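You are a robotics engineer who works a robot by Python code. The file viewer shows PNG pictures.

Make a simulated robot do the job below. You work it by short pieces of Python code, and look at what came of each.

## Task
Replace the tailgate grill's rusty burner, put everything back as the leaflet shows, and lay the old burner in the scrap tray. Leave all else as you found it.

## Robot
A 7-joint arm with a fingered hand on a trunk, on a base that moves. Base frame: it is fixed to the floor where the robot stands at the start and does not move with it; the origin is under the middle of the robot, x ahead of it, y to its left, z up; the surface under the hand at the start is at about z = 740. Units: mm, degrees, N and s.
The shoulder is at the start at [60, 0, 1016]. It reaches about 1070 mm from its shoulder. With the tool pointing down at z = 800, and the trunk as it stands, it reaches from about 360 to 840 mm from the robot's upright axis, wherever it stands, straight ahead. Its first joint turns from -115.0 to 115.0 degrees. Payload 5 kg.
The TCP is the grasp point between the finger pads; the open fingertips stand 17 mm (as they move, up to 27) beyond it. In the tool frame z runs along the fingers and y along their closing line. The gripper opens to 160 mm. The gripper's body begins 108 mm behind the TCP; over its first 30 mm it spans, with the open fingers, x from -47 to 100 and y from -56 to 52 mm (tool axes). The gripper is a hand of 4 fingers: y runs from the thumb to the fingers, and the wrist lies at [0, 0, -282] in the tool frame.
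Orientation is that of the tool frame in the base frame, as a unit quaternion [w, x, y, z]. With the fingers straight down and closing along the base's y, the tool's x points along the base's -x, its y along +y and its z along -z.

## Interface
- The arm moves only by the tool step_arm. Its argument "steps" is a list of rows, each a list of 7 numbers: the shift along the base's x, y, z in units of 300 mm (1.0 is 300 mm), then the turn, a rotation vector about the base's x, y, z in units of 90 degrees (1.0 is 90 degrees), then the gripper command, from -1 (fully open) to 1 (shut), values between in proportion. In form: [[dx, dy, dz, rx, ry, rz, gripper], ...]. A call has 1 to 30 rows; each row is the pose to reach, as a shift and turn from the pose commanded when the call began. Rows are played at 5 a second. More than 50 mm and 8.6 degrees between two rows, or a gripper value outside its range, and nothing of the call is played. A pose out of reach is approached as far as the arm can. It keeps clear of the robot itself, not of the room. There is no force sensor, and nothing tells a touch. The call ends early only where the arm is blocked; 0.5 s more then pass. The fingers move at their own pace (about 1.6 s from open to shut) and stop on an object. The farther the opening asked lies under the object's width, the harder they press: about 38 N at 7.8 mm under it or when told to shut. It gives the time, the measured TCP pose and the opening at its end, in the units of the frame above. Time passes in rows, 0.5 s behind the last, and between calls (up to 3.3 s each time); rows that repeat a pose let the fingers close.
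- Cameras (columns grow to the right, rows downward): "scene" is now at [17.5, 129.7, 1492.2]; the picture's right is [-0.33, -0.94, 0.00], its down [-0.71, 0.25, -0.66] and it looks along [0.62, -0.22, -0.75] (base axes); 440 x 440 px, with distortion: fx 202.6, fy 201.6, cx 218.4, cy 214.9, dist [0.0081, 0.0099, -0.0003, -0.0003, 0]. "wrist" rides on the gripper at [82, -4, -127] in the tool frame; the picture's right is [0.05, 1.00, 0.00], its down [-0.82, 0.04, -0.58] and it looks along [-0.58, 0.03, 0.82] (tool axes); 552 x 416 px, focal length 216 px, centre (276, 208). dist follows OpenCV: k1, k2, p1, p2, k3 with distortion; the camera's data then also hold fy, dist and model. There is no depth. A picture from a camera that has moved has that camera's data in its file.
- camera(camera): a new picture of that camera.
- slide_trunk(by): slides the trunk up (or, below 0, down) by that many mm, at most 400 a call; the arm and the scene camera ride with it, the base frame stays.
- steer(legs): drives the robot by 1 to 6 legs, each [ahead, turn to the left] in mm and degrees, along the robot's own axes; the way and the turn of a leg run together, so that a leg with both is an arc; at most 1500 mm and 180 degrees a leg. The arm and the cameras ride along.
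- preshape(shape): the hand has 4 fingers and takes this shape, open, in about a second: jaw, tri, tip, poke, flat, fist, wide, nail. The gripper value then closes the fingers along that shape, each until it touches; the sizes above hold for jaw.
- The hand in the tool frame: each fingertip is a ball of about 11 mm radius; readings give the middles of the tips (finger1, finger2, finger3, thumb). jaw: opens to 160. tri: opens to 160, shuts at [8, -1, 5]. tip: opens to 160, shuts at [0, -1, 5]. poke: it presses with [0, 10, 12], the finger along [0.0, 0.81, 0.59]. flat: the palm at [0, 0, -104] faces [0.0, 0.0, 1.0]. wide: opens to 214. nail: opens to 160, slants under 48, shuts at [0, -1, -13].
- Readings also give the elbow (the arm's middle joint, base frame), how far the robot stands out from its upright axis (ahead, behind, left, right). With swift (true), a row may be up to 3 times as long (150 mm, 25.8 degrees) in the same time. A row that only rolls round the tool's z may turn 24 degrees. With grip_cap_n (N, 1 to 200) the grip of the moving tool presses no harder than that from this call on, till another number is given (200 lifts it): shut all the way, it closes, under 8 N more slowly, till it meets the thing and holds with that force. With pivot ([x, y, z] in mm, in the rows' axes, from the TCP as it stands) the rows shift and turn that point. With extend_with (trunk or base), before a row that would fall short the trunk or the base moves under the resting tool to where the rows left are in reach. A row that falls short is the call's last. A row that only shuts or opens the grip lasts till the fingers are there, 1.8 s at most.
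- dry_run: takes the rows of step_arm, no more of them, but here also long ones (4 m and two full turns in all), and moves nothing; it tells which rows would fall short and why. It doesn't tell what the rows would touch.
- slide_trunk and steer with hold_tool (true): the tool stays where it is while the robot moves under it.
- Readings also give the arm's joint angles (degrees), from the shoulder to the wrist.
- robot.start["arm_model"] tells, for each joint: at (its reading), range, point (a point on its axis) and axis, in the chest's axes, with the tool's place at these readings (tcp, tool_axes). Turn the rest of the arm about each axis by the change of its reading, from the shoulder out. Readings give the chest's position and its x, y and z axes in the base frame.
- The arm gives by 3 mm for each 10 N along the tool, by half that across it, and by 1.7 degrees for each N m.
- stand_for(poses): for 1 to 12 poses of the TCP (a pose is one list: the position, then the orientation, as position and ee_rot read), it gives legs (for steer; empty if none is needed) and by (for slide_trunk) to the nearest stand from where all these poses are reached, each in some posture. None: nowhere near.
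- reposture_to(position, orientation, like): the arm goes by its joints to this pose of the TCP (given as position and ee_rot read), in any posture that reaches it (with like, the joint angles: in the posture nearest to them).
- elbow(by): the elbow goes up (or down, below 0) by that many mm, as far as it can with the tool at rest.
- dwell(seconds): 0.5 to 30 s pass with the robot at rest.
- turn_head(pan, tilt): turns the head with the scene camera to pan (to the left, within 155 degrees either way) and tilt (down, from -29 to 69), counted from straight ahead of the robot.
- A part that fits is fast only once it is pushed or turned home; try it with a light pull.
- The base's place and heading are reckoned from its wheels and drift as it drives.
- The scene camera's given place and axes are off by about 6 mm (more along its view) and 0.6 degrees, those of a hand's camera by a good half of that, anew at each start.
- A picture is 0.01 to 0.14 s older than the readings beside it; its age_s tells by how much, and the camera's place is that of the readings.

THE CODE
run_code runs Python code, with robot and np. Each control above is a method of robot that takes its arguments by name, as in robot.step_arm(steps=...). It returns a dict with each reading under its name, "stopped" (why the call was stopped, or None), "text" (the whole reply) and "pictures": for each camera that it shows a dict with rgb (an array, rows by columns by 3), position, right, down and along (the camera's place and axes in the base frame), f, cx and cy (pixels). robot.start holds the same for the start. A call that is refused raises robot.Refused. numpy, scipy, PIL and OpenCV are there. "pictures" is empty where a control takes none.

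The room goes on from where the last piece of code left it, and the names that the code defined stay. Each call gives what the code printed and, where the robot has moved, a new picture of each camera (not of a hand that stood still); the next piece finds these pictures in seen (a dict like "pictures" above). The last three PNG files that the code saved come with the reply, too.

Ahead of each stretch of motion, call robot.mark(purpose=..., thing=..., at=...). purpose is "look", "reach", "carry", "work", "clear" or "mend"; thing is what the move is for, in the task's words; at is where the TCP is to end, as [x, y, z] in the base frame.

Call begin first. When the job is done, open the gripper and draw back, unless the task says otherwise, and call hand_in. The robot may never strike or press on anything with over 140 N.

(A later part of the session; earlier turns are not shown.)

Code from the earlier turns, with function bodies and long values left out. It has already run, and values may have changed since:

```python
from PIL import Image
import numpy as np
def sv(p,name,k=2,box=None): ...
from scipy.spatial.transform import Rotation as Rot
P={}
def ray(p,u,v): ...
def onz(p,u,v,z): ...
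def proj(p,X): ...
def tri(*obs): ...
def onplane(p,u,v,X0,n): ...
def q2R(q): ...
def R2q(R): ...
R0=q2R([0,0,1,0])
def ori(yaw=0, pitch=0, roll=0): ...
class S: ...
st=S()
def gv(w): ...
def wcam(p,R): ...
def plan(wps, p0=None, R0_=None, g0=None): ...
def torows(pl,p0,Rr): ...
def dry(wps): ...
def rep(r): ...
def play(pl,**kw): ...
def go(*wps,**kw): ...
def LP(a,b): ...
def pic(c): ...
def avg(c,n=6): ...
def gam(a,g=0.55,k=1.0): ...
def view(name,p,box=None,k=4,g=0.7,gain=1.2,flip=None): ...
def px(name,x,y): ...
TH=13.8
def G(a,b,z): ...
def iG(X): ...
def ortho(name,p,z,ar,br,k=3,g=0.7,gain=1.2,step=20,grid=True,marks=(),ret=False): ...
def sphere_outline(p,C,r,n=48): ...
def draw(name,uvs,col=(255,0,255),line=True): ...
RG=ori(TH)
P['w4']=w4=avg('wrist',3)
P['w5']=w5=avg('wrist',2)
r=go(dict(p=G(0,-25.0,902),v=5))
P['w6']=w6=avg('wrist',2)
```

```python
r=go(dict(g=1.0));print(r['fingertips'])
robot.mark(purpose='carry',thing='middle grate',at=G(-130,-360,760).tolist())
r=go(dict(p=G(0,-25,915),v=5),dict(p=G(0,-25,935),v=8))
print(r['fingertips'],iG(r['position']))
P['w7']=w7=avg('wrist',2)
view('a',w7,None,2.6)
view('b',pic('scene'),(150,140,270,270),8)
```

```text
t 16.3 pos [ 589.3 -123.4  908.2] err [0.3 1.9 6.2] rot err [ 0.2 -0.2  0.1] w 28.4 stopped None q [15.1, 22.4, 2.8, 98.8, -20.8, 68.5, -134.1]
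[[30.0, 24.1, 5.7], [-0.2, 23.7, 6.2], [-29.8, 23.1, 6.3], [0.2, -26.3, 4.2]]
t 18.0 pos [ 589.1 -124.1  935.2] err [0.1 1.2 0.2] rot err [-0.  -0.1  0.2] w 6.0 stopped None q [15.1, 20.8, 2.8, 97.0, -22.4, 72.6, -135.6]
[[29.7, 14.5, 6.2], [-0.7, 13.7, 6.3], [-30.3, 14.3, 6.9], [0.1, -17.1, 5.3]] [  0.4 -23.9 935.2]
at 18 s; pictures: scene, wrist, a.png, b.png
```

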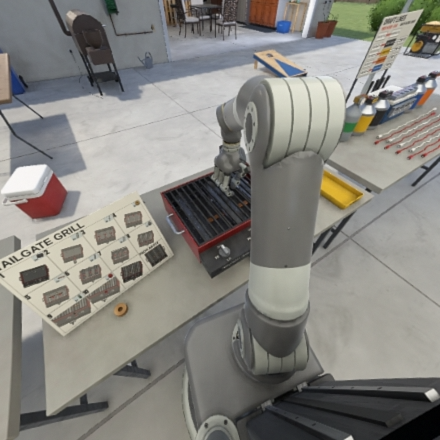

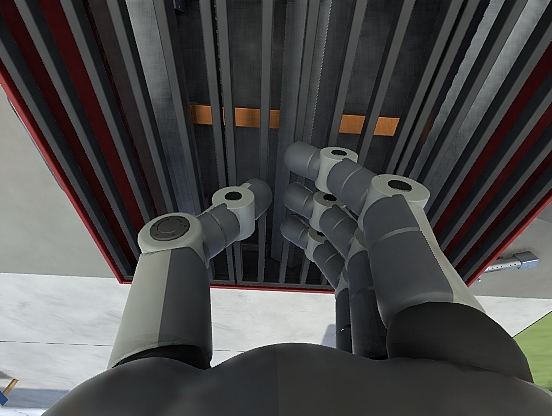

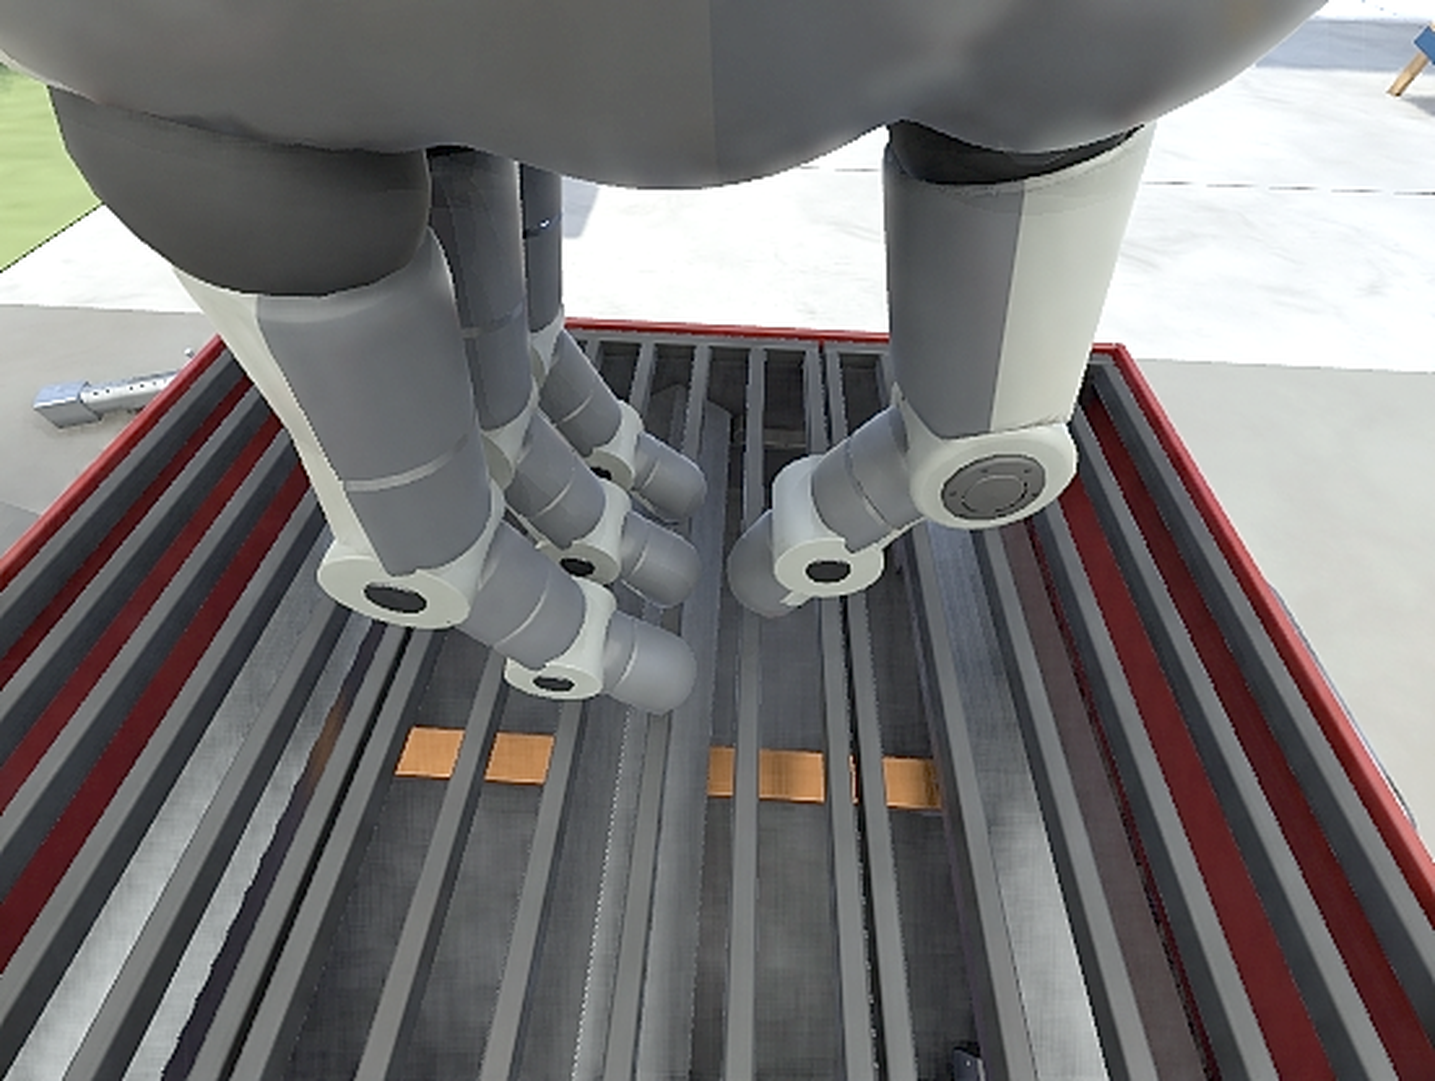

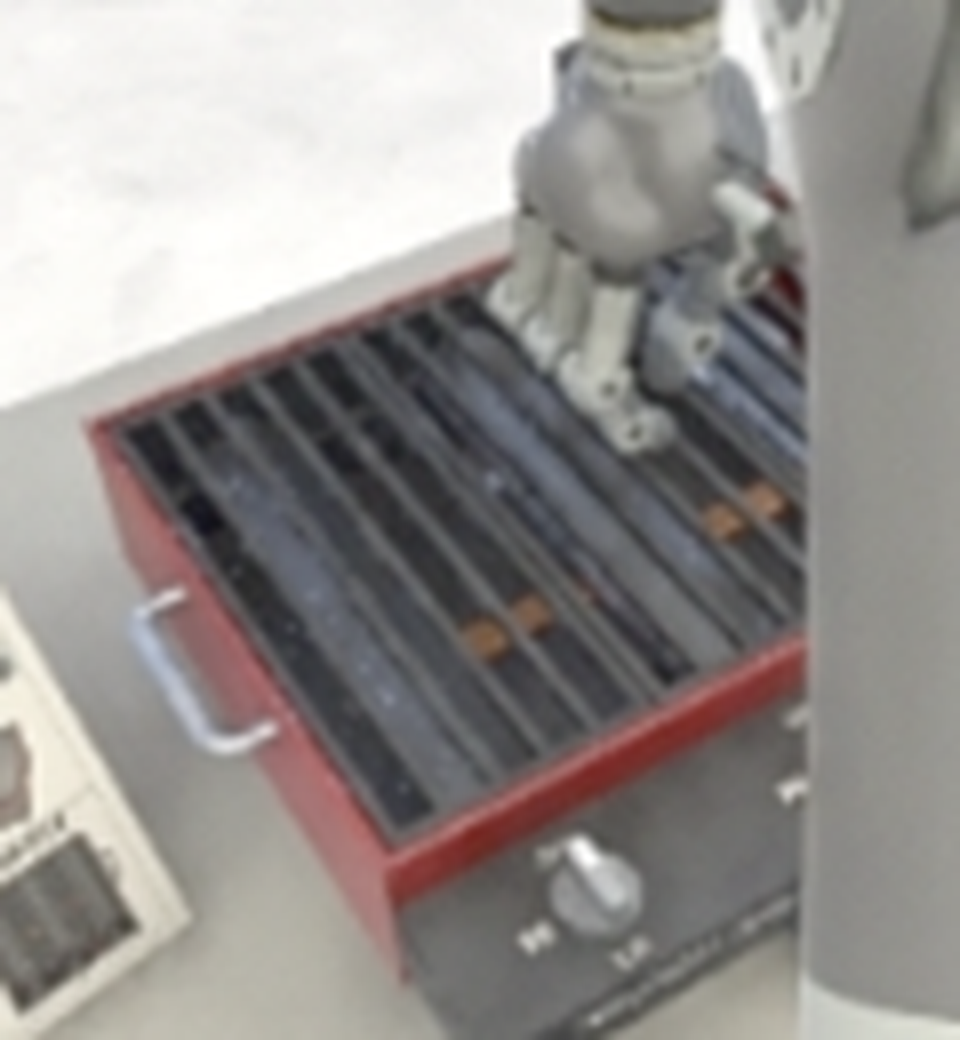

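```python
P['w7']=w7=avg('wrist',2)
a=ortho(None,w4,895,(-110,170),(-120,120),k=3.2);b=ortho(None,w7,895,(-110,170),(-120,120),k=3.2)
def hcat(name,*ims):
    W=sum(i.width for i in ims);H=max(i.height for i in ims);o=Image.new('RGB',(W,H));x=0
    for i in ims:o.paste(i,(x,0));x+=i.width
    o.save(name+'.png')
hcat('a',a,b)
tc=wcam([0,0,0],Rot.identity())
for n,pts in dict(open=[(439,162,40),(466,199,41),(135,194,12),(128,237,15)],o29=[(358.5,156,40),(421,188,41),(217.5,196,12),(152,232,15)]).items():
    for u,v,x in pts: print(n,onplane(tc,u,v,[x,0,0],[1,0,0]))
view('b',w7,(190,170,350,290),8)
```

```text
open [ 40.   84.  -20.1]
open [ 41.   69.6 -58.6]
open [ 12.  -82.2 -20.6]
open [ 15.  -64.  -58.9]
o29 [ 40.   41.9 -17.2]
o29 [ 41.   56.2 -51.5]
o29 [ 12.  -35.2 -18.9]
o29 [ 15.  -55.6 -55.2]
at 18 s; pictures: a.png, b.png
```

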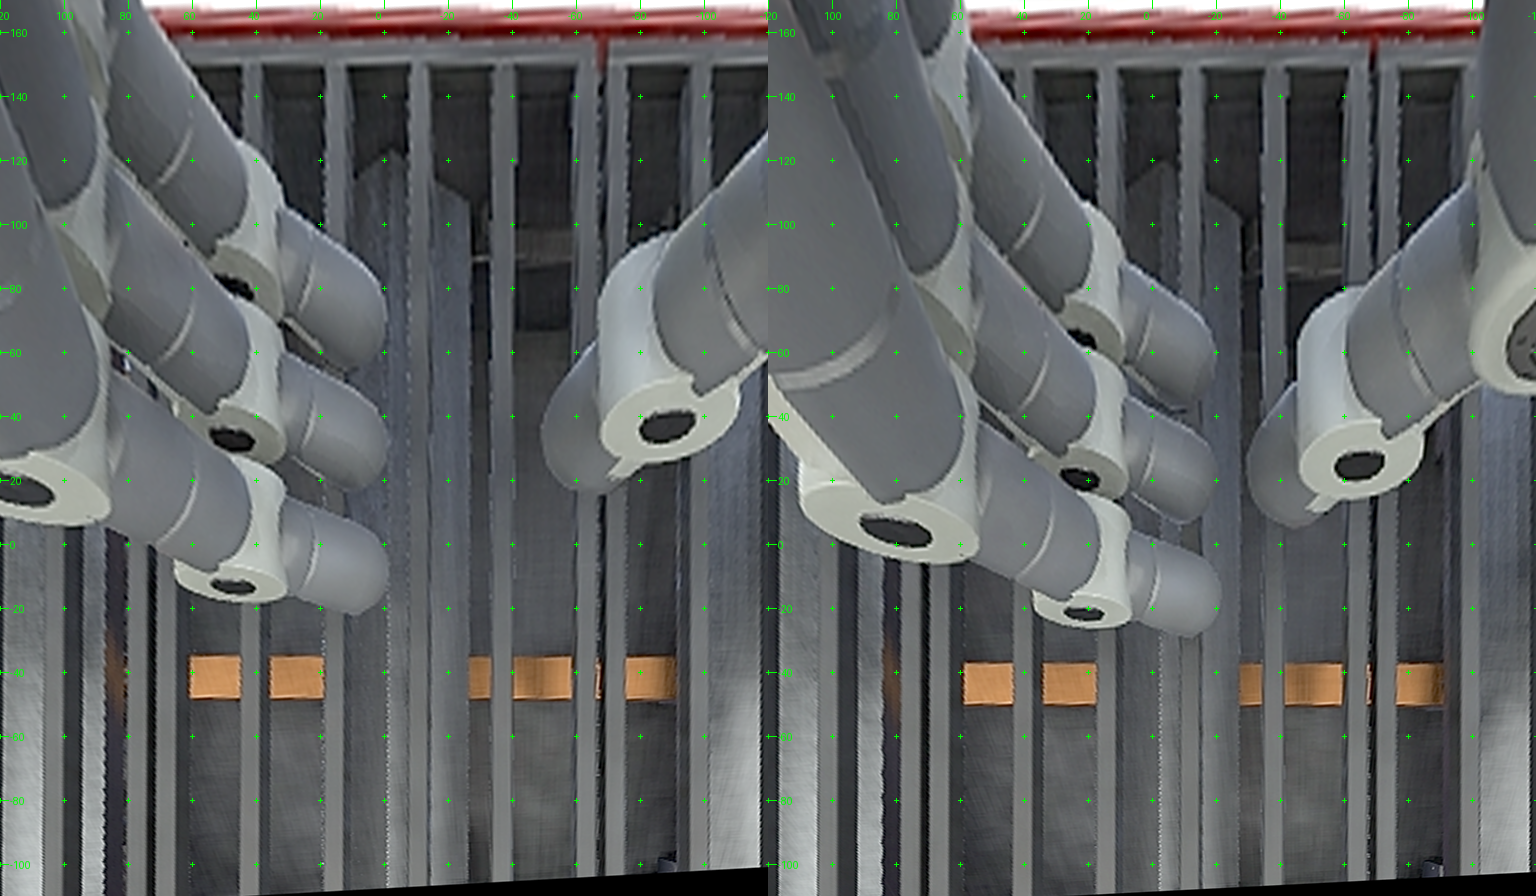

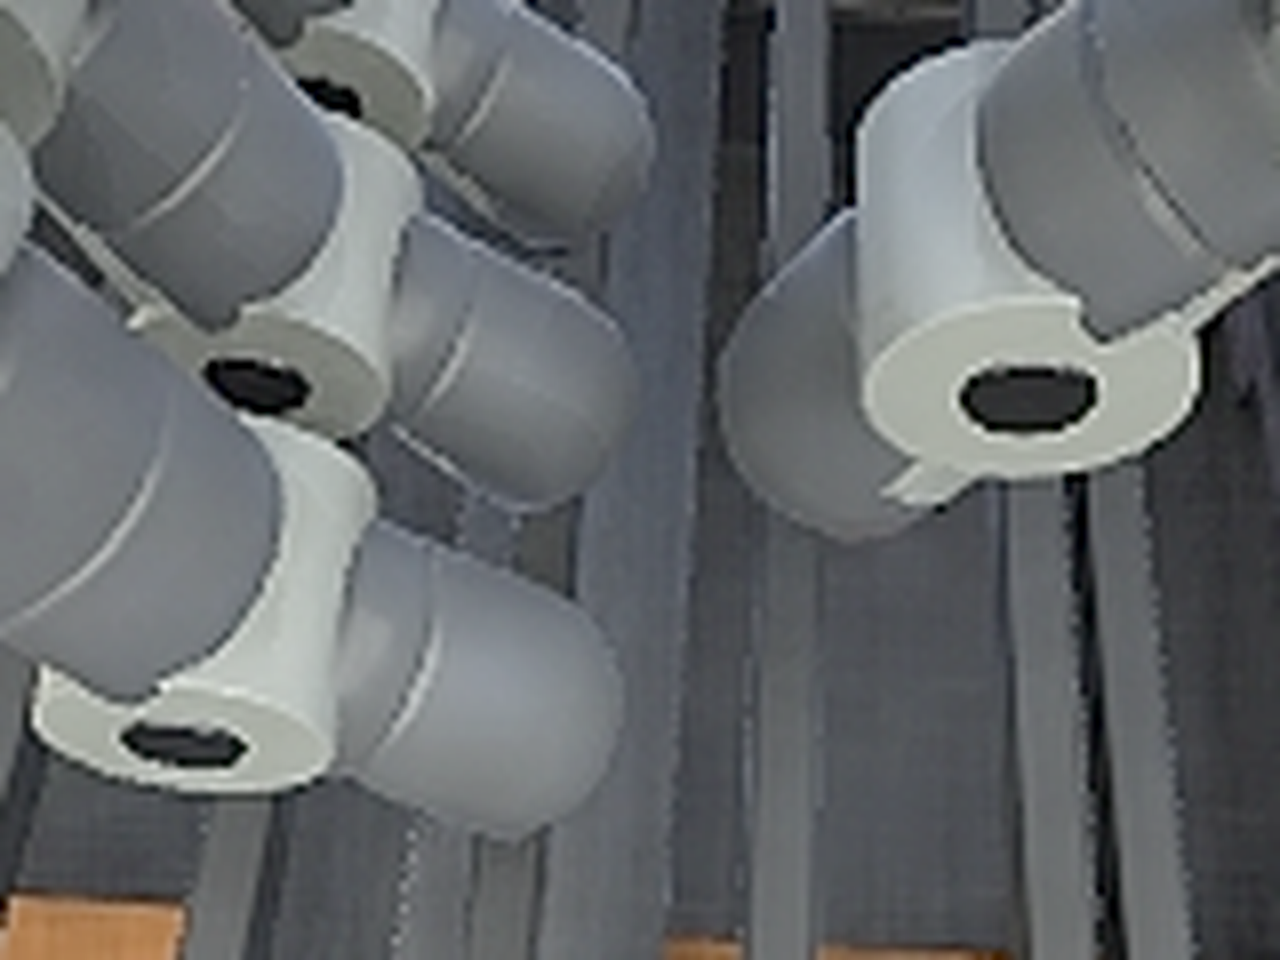

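```python
robot.mark(purpose='mend',thing='middle grate',at=G(0,0.3,907).tolist())
r=go(dict(p=G(0,-10,932),g=gv(81),gnow=True,n=4),dict(p=G(0,0.3,916),R=ori(TH,0,-2.5),n=5))
print(r['fingertips'],iG(r['position']))
P['w8']=w8=avg('wrist',2)
print(iG(w8['position']))
ortho('b',w8,896,(-100,170),(-120,120),k=4)
```

```text
t 20.4 pos [ 583.9 -102.4  916. ] err [ 1.  -1.7  0. ] rot err [0.3 0.2 0.1] w 80.5 stopped None q [12.6, 20.3, 3.3, 100.5, -22.7, 68.7, -130.2]
[[30.4, 49.3, 6.6], [0.2, 49.6, 7.2], [-29.9, 51.0, 7.8], [-0.7, -52.9, 4.4]] [  0.5  -1.6 916. ]
[ -80.5   -0.9 1043.1]
at 20 s; pictures: scene, wrist, b.png
```

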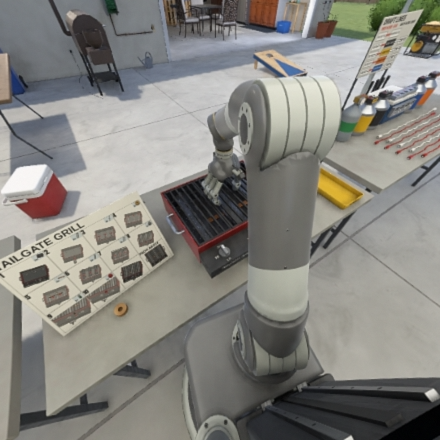

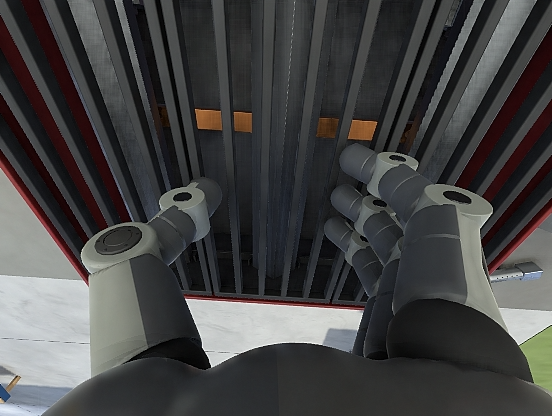

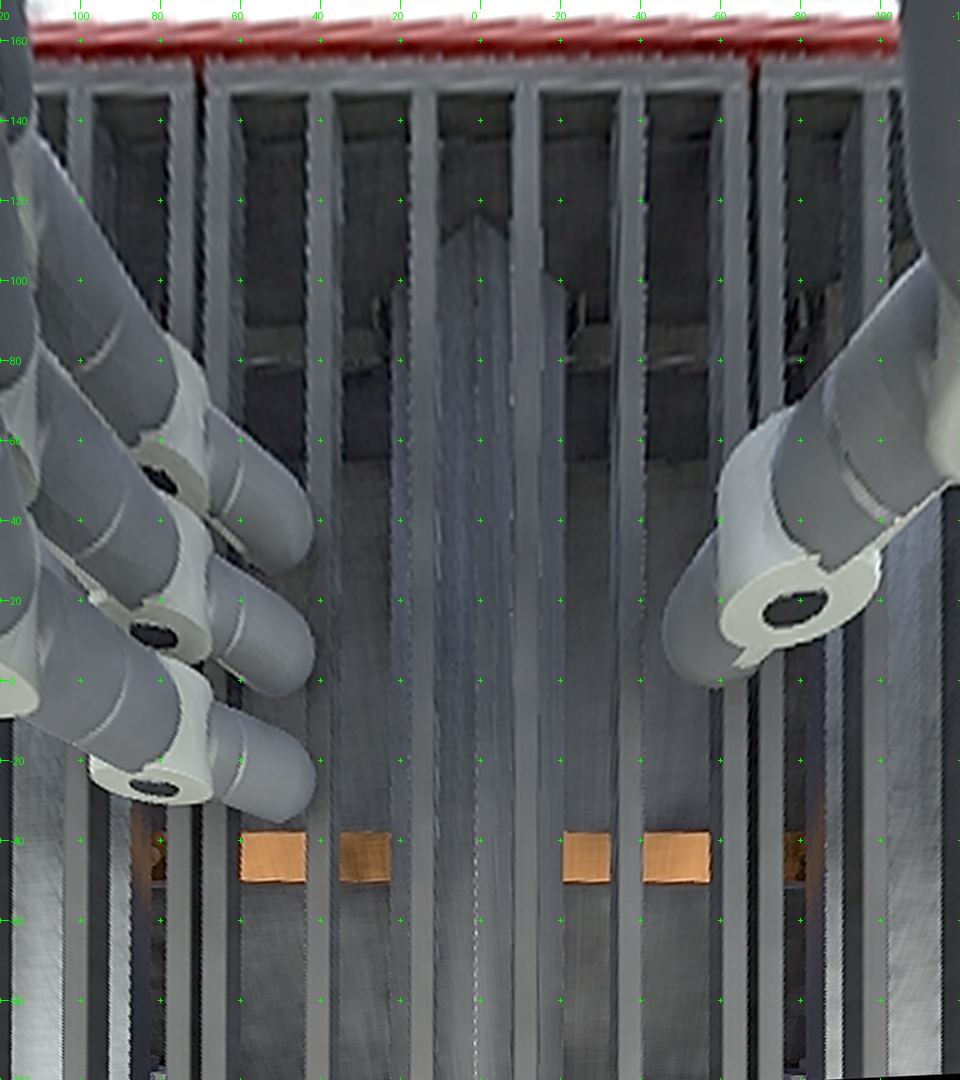

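```python
r=go(dict(p=G(0,3.4,911)),dict(p=G(0,3.2,900),v=5))
print(r['fingertips'],iG(r['position']))
r=go(dict(g=1.0),dict(n=2));print(r['fingertips'],iG(r['position']))
P['w9']=w9=avg('wrist',2)
ortho('b',w9,896,(-100,170),(-120,120),k=4)
```

```text
t 21.7 pos [583.3 -97.3 908.2] err [1.1 0.6 8.2] rot err [ 1.  -0.   0.1] w 79.6 stopped None q [12.9, 20.8, 3.7, 101.2, -21.4, 67.1, -130.1]
[[29.3, 50.3, 6.6], [-0.5, 50.2, 5.6], [-29.6, 50.0, 6.5], [-0.7, -52.9, 4.4]] [  1.2   3.5 908.2]
t 23.0 pos [582.7 -93.7 909.1] err [0.5 4.2 9.1] rot err [-0.3 -0.5  0.1] w 65.2 stopped None q [11.7, 20.3, 3.5, 101.9, -22.6, 66.2, -128.0]
[[29.6, 45.0, 6.4], [0.7, 43.4, 5.8], [-29.8, 43.8, 5.3], [-0.5, -41.7, 3.4]] [  1.4   7.2 909.1]
at 23 s; pictures: scene, wrist, b.png
```

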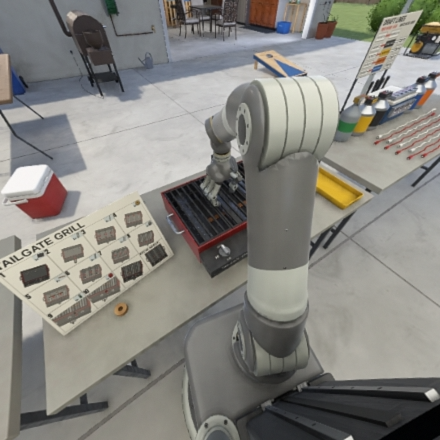

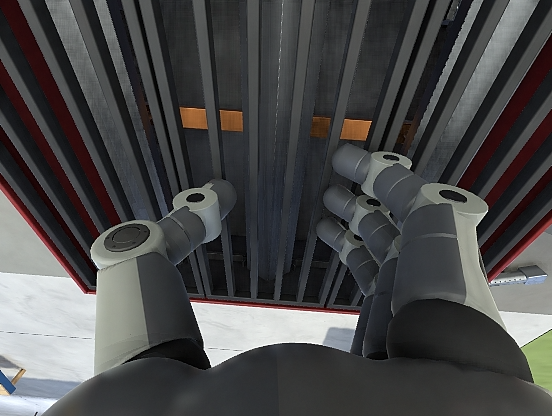

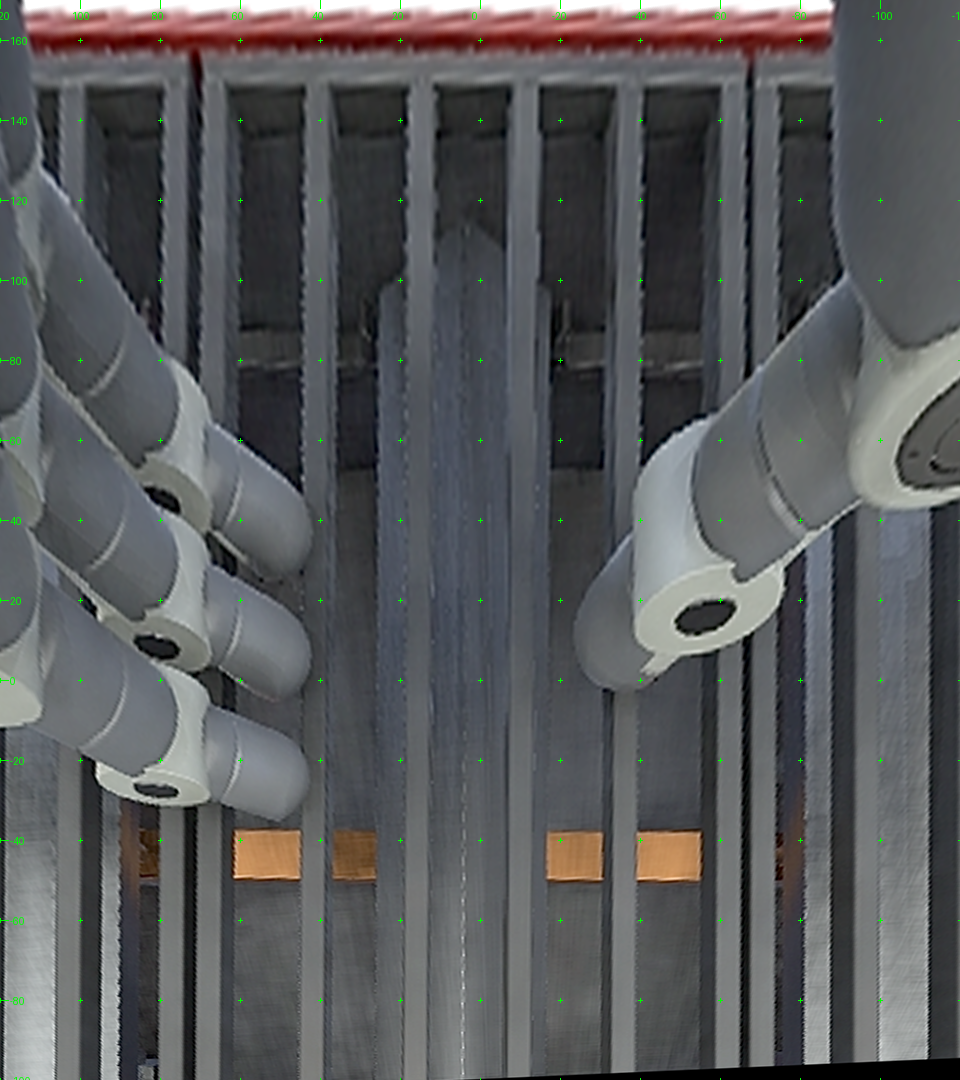

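```python
r=go(dict(p=G(0,3,912),g=gv(76),gnow=True,n=2),dict(p=G(0,-14.3,917),R=ori(TH,0,-2.5),g=gv(115.5),gnow=True,n=5))
print(r['fingertips'],iG(r['position']))
P['w10']=w=avg('wrist',2)
print(iG(w['position']))
ortho('b',w,896,(-100,170),(-140,120),k=4)
```

```text
t 24.9 pos [ 587.1 -112.7  917.6] err [0.7 2.2 0.6] rot err [ 0.1 -0.1  0.1] w 118.2 stopped None q [13.6, 20.8, 3.1, 99.7, -22.8, 68.7, -131.4]
[[29.9, 70.1, 5.3], [0.0, 70.0, 5.6], [-30.2, 70.3, 5.5], [0.3, -70.1, 3.8]] [  1.2 -12.3 917.6]
[ -80.   -11.2 1043.3]
at 25 s; pictures: scene, wrist, b.png
```

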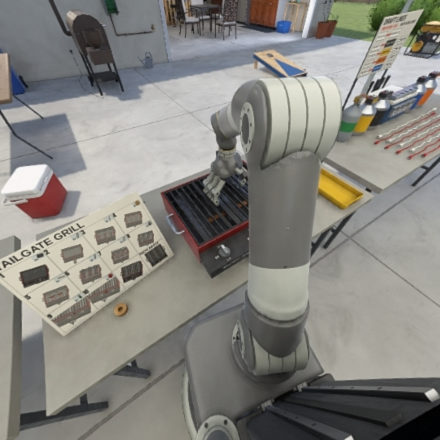

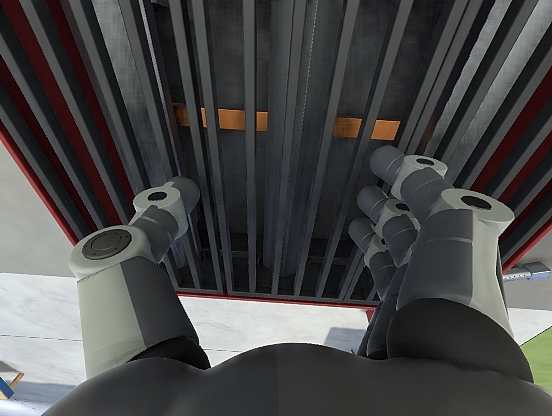

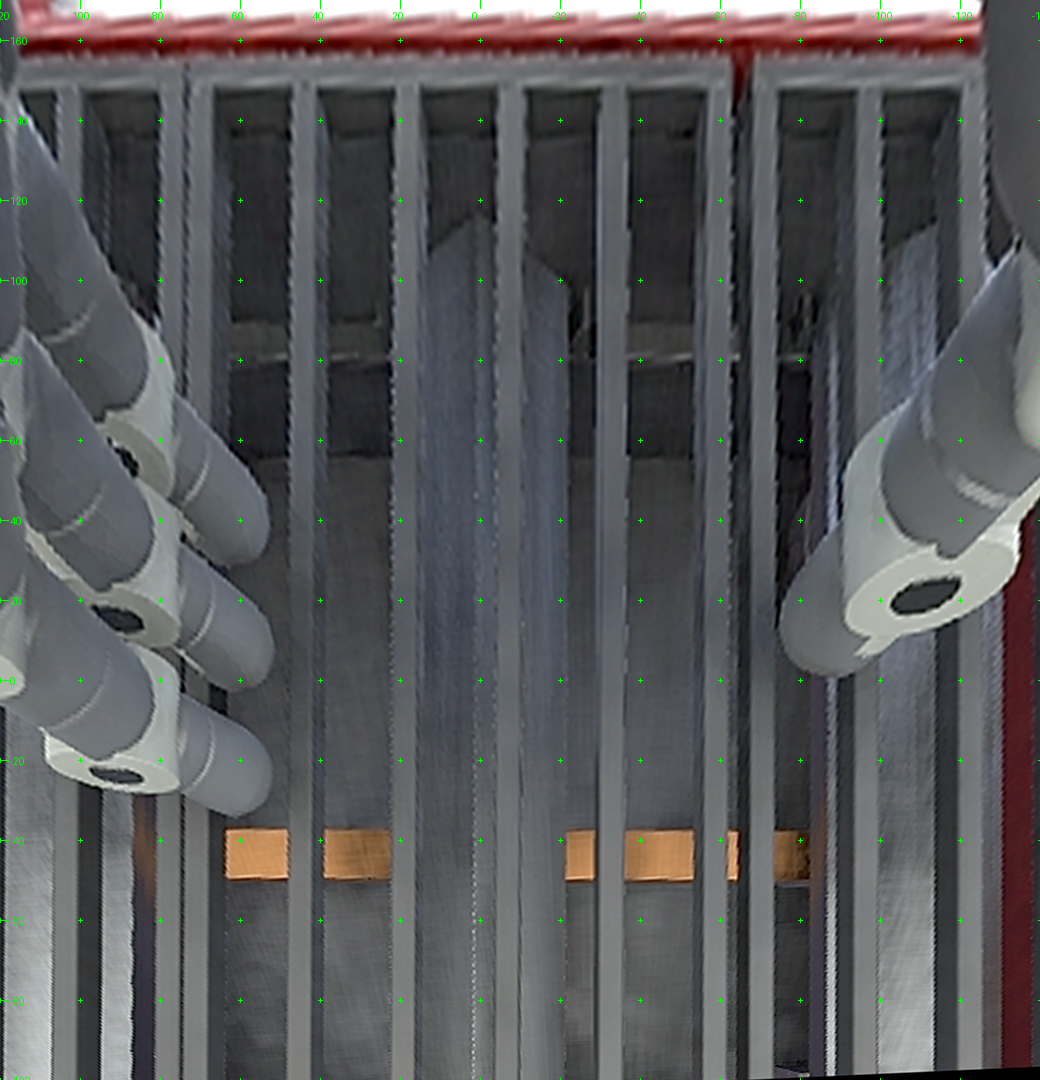

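```python
def tipsG(r):
    R=q2R(r['ee_rot']);return np.array([iG(np.array(r['position'])+R.apply(t)) for t in r['fingertips']])
def rpy(r):
    return (RG*RG.inv()*Rot.from_euler('z',-TH,degrees=True)*q2R(r['ee_rot'])*R0.inv()).as_rotvec(degrees=True)
def info(r): print('tcp',iG(r['position']),'rot',rpy(r),'w',r['gripper_width'],'tips',tipsG(r).round(1).tolist())
r=go(dict(p=G(0,-15.5,912),R=ori(TH,0,-1.5),g=gv(119),gnow=True,n=2),dict(p=G(0,-15.5,902),v=5));info(r)
r=go(dict(p=G(0,-15.5,892),R=ori(TH,0,-3.1),v=4));info(r)
P['w11']=w=avg('wrist',2)
ortho('b',w,896,(-100,170),(-140,120),k=4)
```

```text
t 26.2 pos [ 586.1 -114.6  906.8] err [-0.6  1.5  4.8] rot err [ 0.  -0.2  0.1] w 117.9 stopped None q [14.4, 21.9, 3.4, 99.7, -21.5, 67.7, -132.2]
tcp [ -0.2 -13.9 906.8] rot [-1.5 -0.2  0.1] w 117.9 tips [[-30.1, 56.7, 899.1], [-0.3, 55.9, 899.3], [29.9, 56.2, 899.5], [-0.9, -84.7, 905.0]]
t 27.3 pos [ 586.6 -115.3  907.4] err [-0.1  0.8 15.4] rot err [ 1.2 -0.4  0.2] w 118.4 stopped None q [14.2, 21.8, 3.4, 100.2, -21.5, 66.7, -131.4]
tcp [  0.1 -14.7 907.4] rot [-2.  -0.7  0.2] w 118.4 tips [[-30.3, 54.9, 897.9], [-0.1, 54.1, 899.0], [29.4, 53.8, 897.8], [0.6, -85.8, 905.4]]
at 27 s; pictures: scene, wrist, b.png
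```

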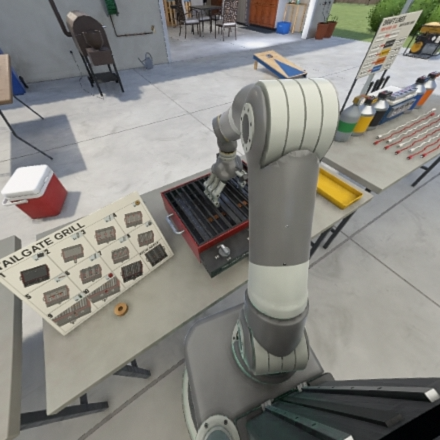

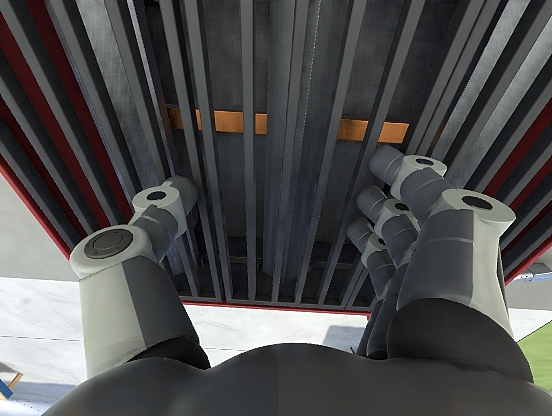

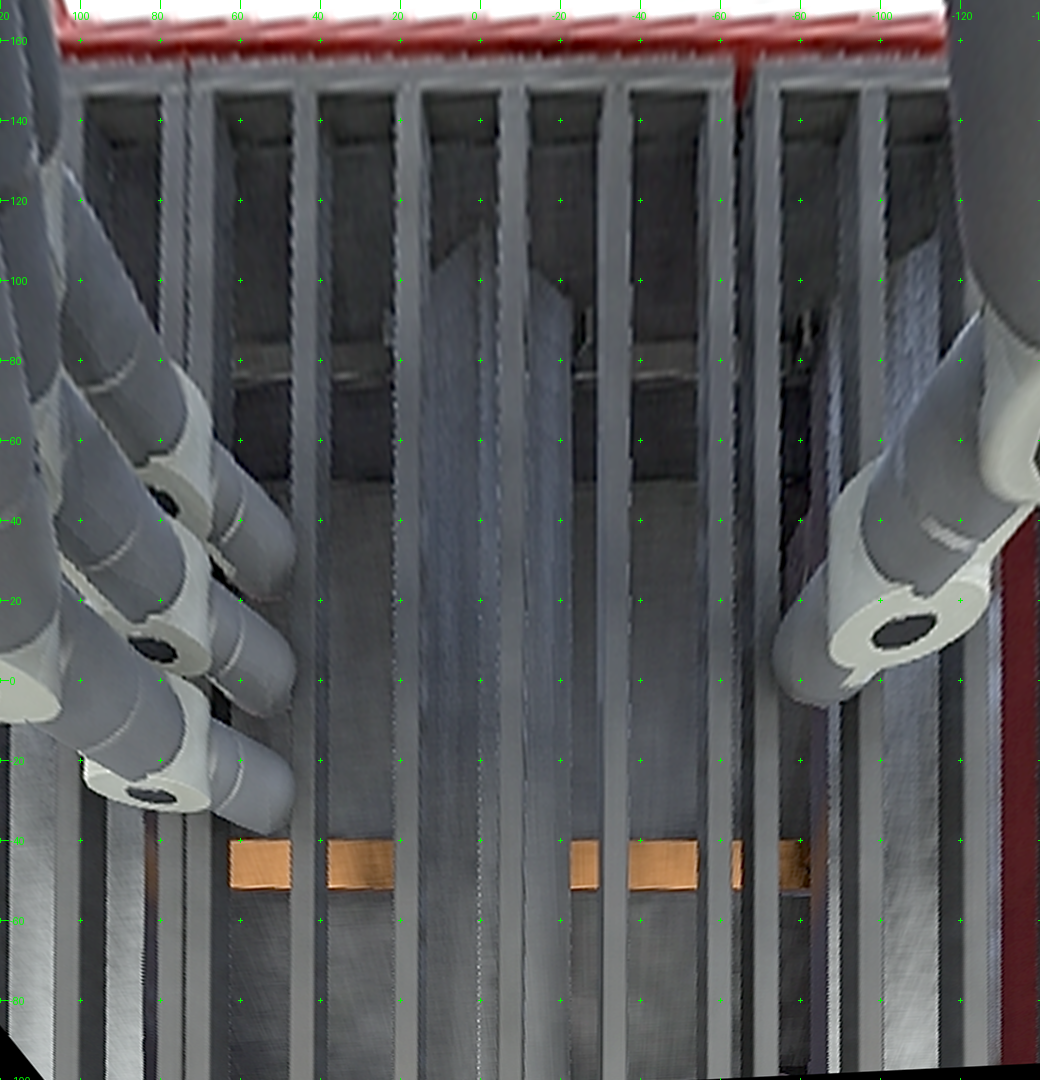

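```python
r=go(dict(g=1.0),dict(n=1),grip_cap_n=32);info(r)
if r['gripper_width']>108:
    robot.mark(purpose='work',thing='middle grate',at=G(0,-16.5,914).tolist())
    r=go(dict(p=G(0,-15.5,902),R=ori(TH,0,1.4),n=3),dict(p=G(0,-16.5,910),R=ori(TH,0,7.8),n=4));info(r)
P['w12']=w=avg('wrist',2)
view('a',w,None,2.6)
ortho('b',w,896,(-100,170),(-140,120),k=4)
```

```text
t 32.6 pos [ 588.3 -114.3  906.1] err [ 1.6  1.8 14.1] rot err [ 0.8 -0.2  0.2] w 110.2 stopped None q [13.9, 21.8, 3.2, 100.2, -22.0, 66.6, -130.9]
tcp [  2.  -14.2 906.1] rot [-2.4 -0.4  0.2] w 110.2 tips [[-29.1, 53.1, 896.5], [1.5, 52.6, 897.5], [31.8, 52.3, 897.5], [1.9, -80.4, 905.2]]
t 34.6 pos [ 588.4 -117.1  914.1] err [ 1.5 -0.1  4.1] rot err [-2.1 -1.   0.1] w 111.0 stopped None q [19.0, 23.8, 5.0, 96.0, -17.1, 74.0, -140.6]
tcp [  1.4 -16.9 914.1] rot [ 5.5 -0.4  0.1] w 111.0 tips [[-29.6, 51.1, 913.8], [1.5, 51.5, 914.7], [31.3, 50.1, 914.6], [1.3, -82.4, 904.2]]
at 35 s; pictures: scene, wrist, a.png, b.png
```

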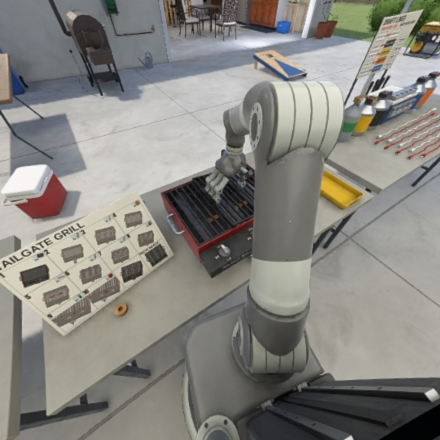

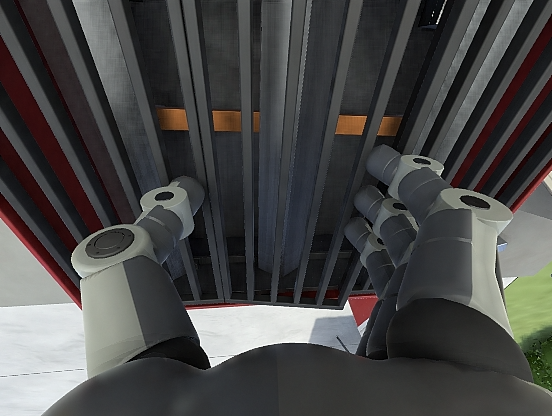

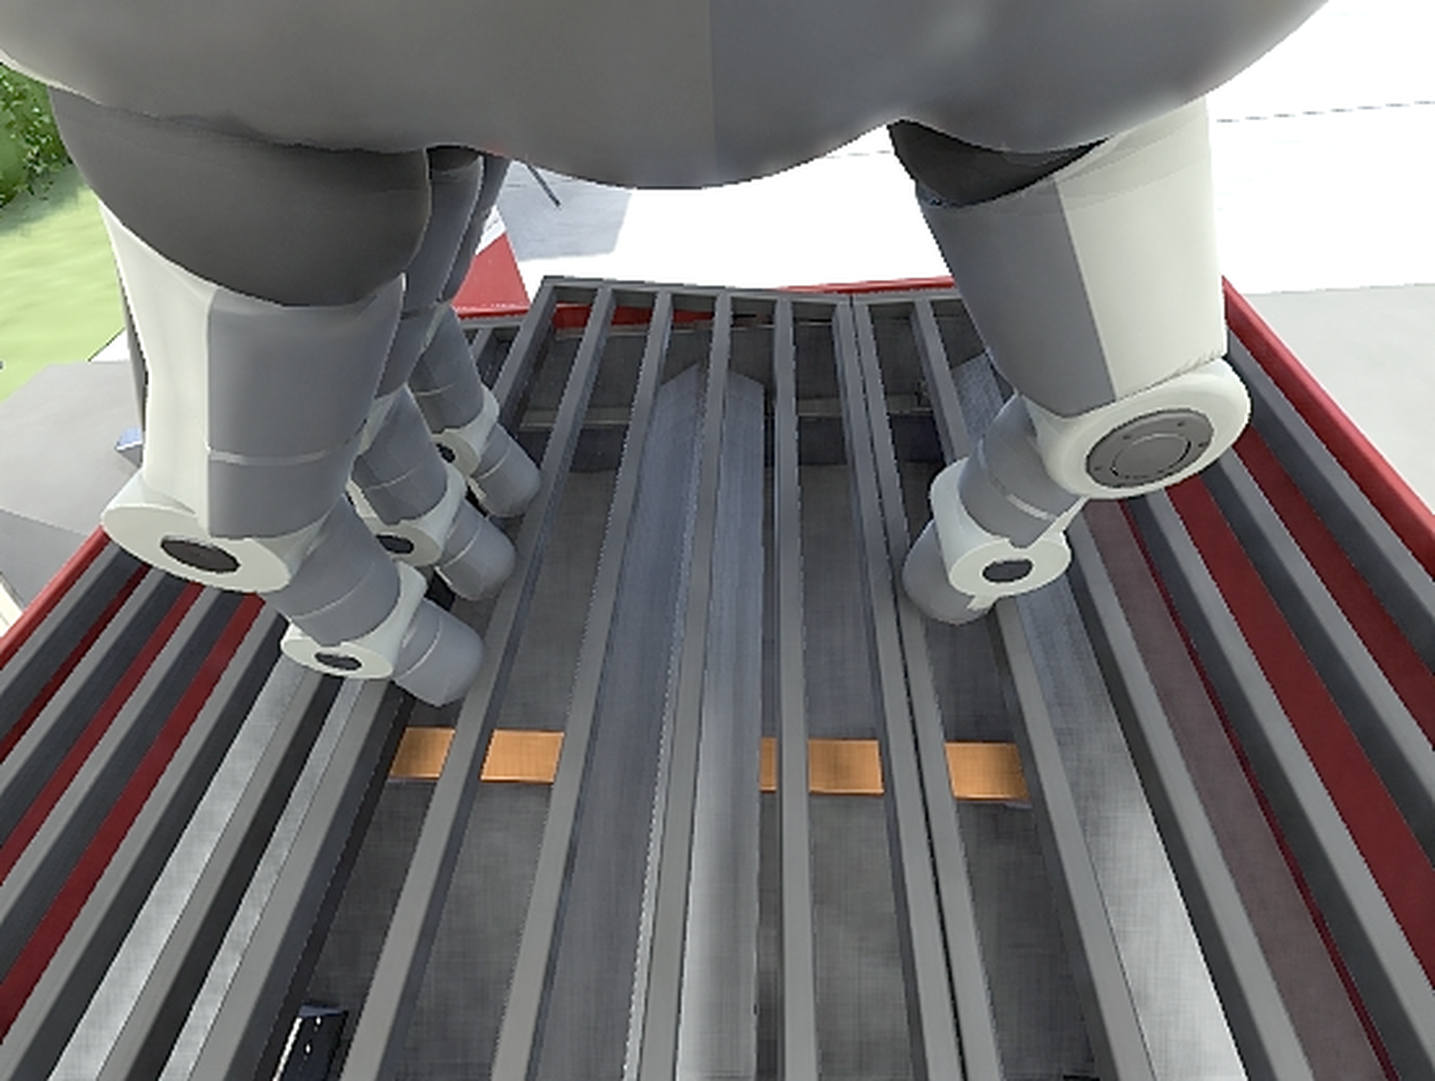

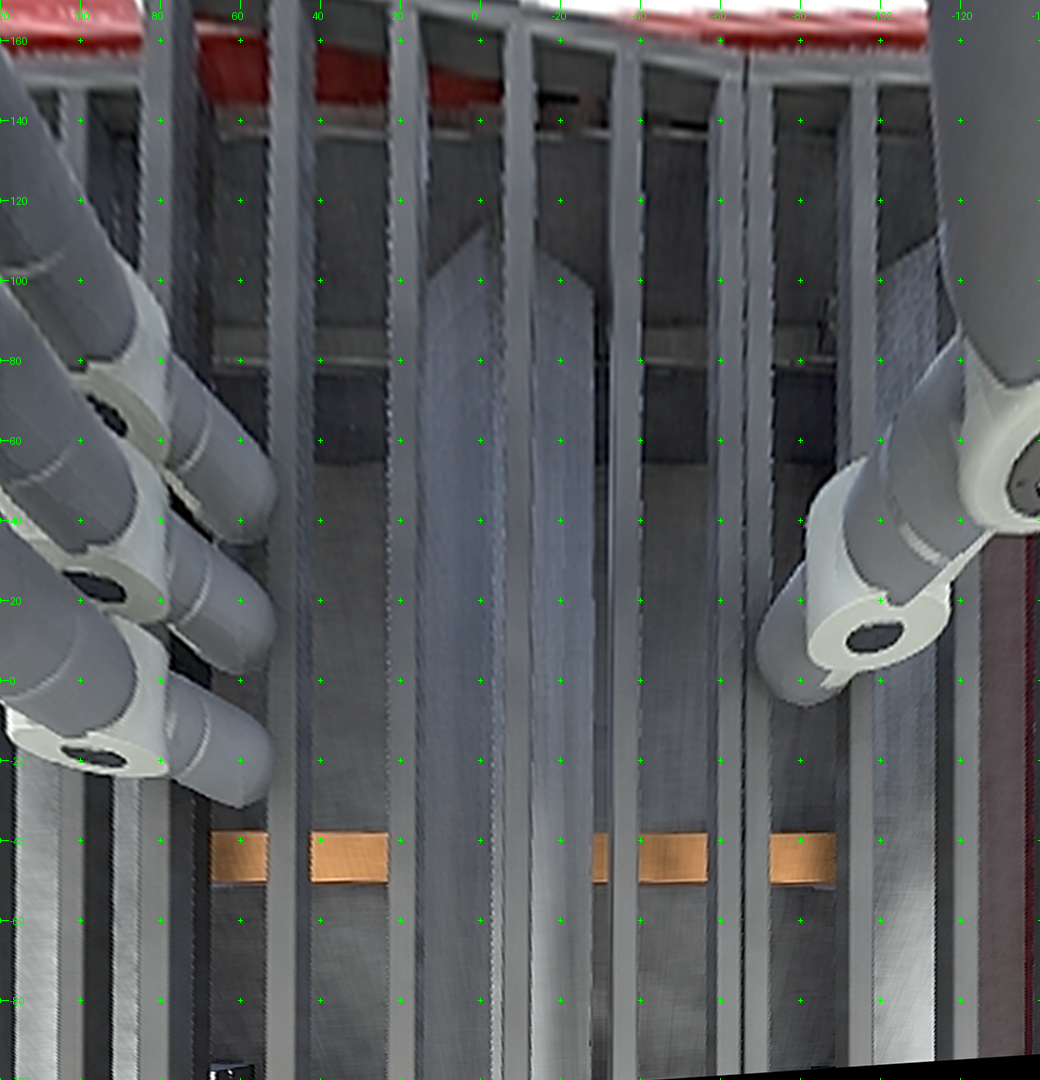

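```python
robot.mark(purpose='work',thing='middle and right grates',at=G(0,13,911).tolist())
r=go(dict(p=G(0,13,910),v=7),dict(p=G(0,13,906),R=ori(TH,0,3.8),n=2));info(r)
P['w13']=w=avg('wrist',2)
view('a',w,None,2.6)
ortho('b',w,896,(-100,170),(-230,120),k=4)
```

```text
t 37.4 pos [580.2 -87.5 913.7] err [0.3 0.9 7.7] rot err [-1.6 -0.8  0.1] w 97.8 stopped None q [15.0, 20.8, 5.2, 100.2, -19.1, 70.1, -133.4]
tcp [  0.5  13.8 913.7] rot [ 2.  -0.4  0.1] w 97.8 tips [[-29.4, 73.6, 909.3], [0.6, 73.8, 909.1], [31.0, 73.7, 909.1], [0.4, -45.3, 907.7]]
at 37 s; pictures: scene, wrist, a.png, b.png
```

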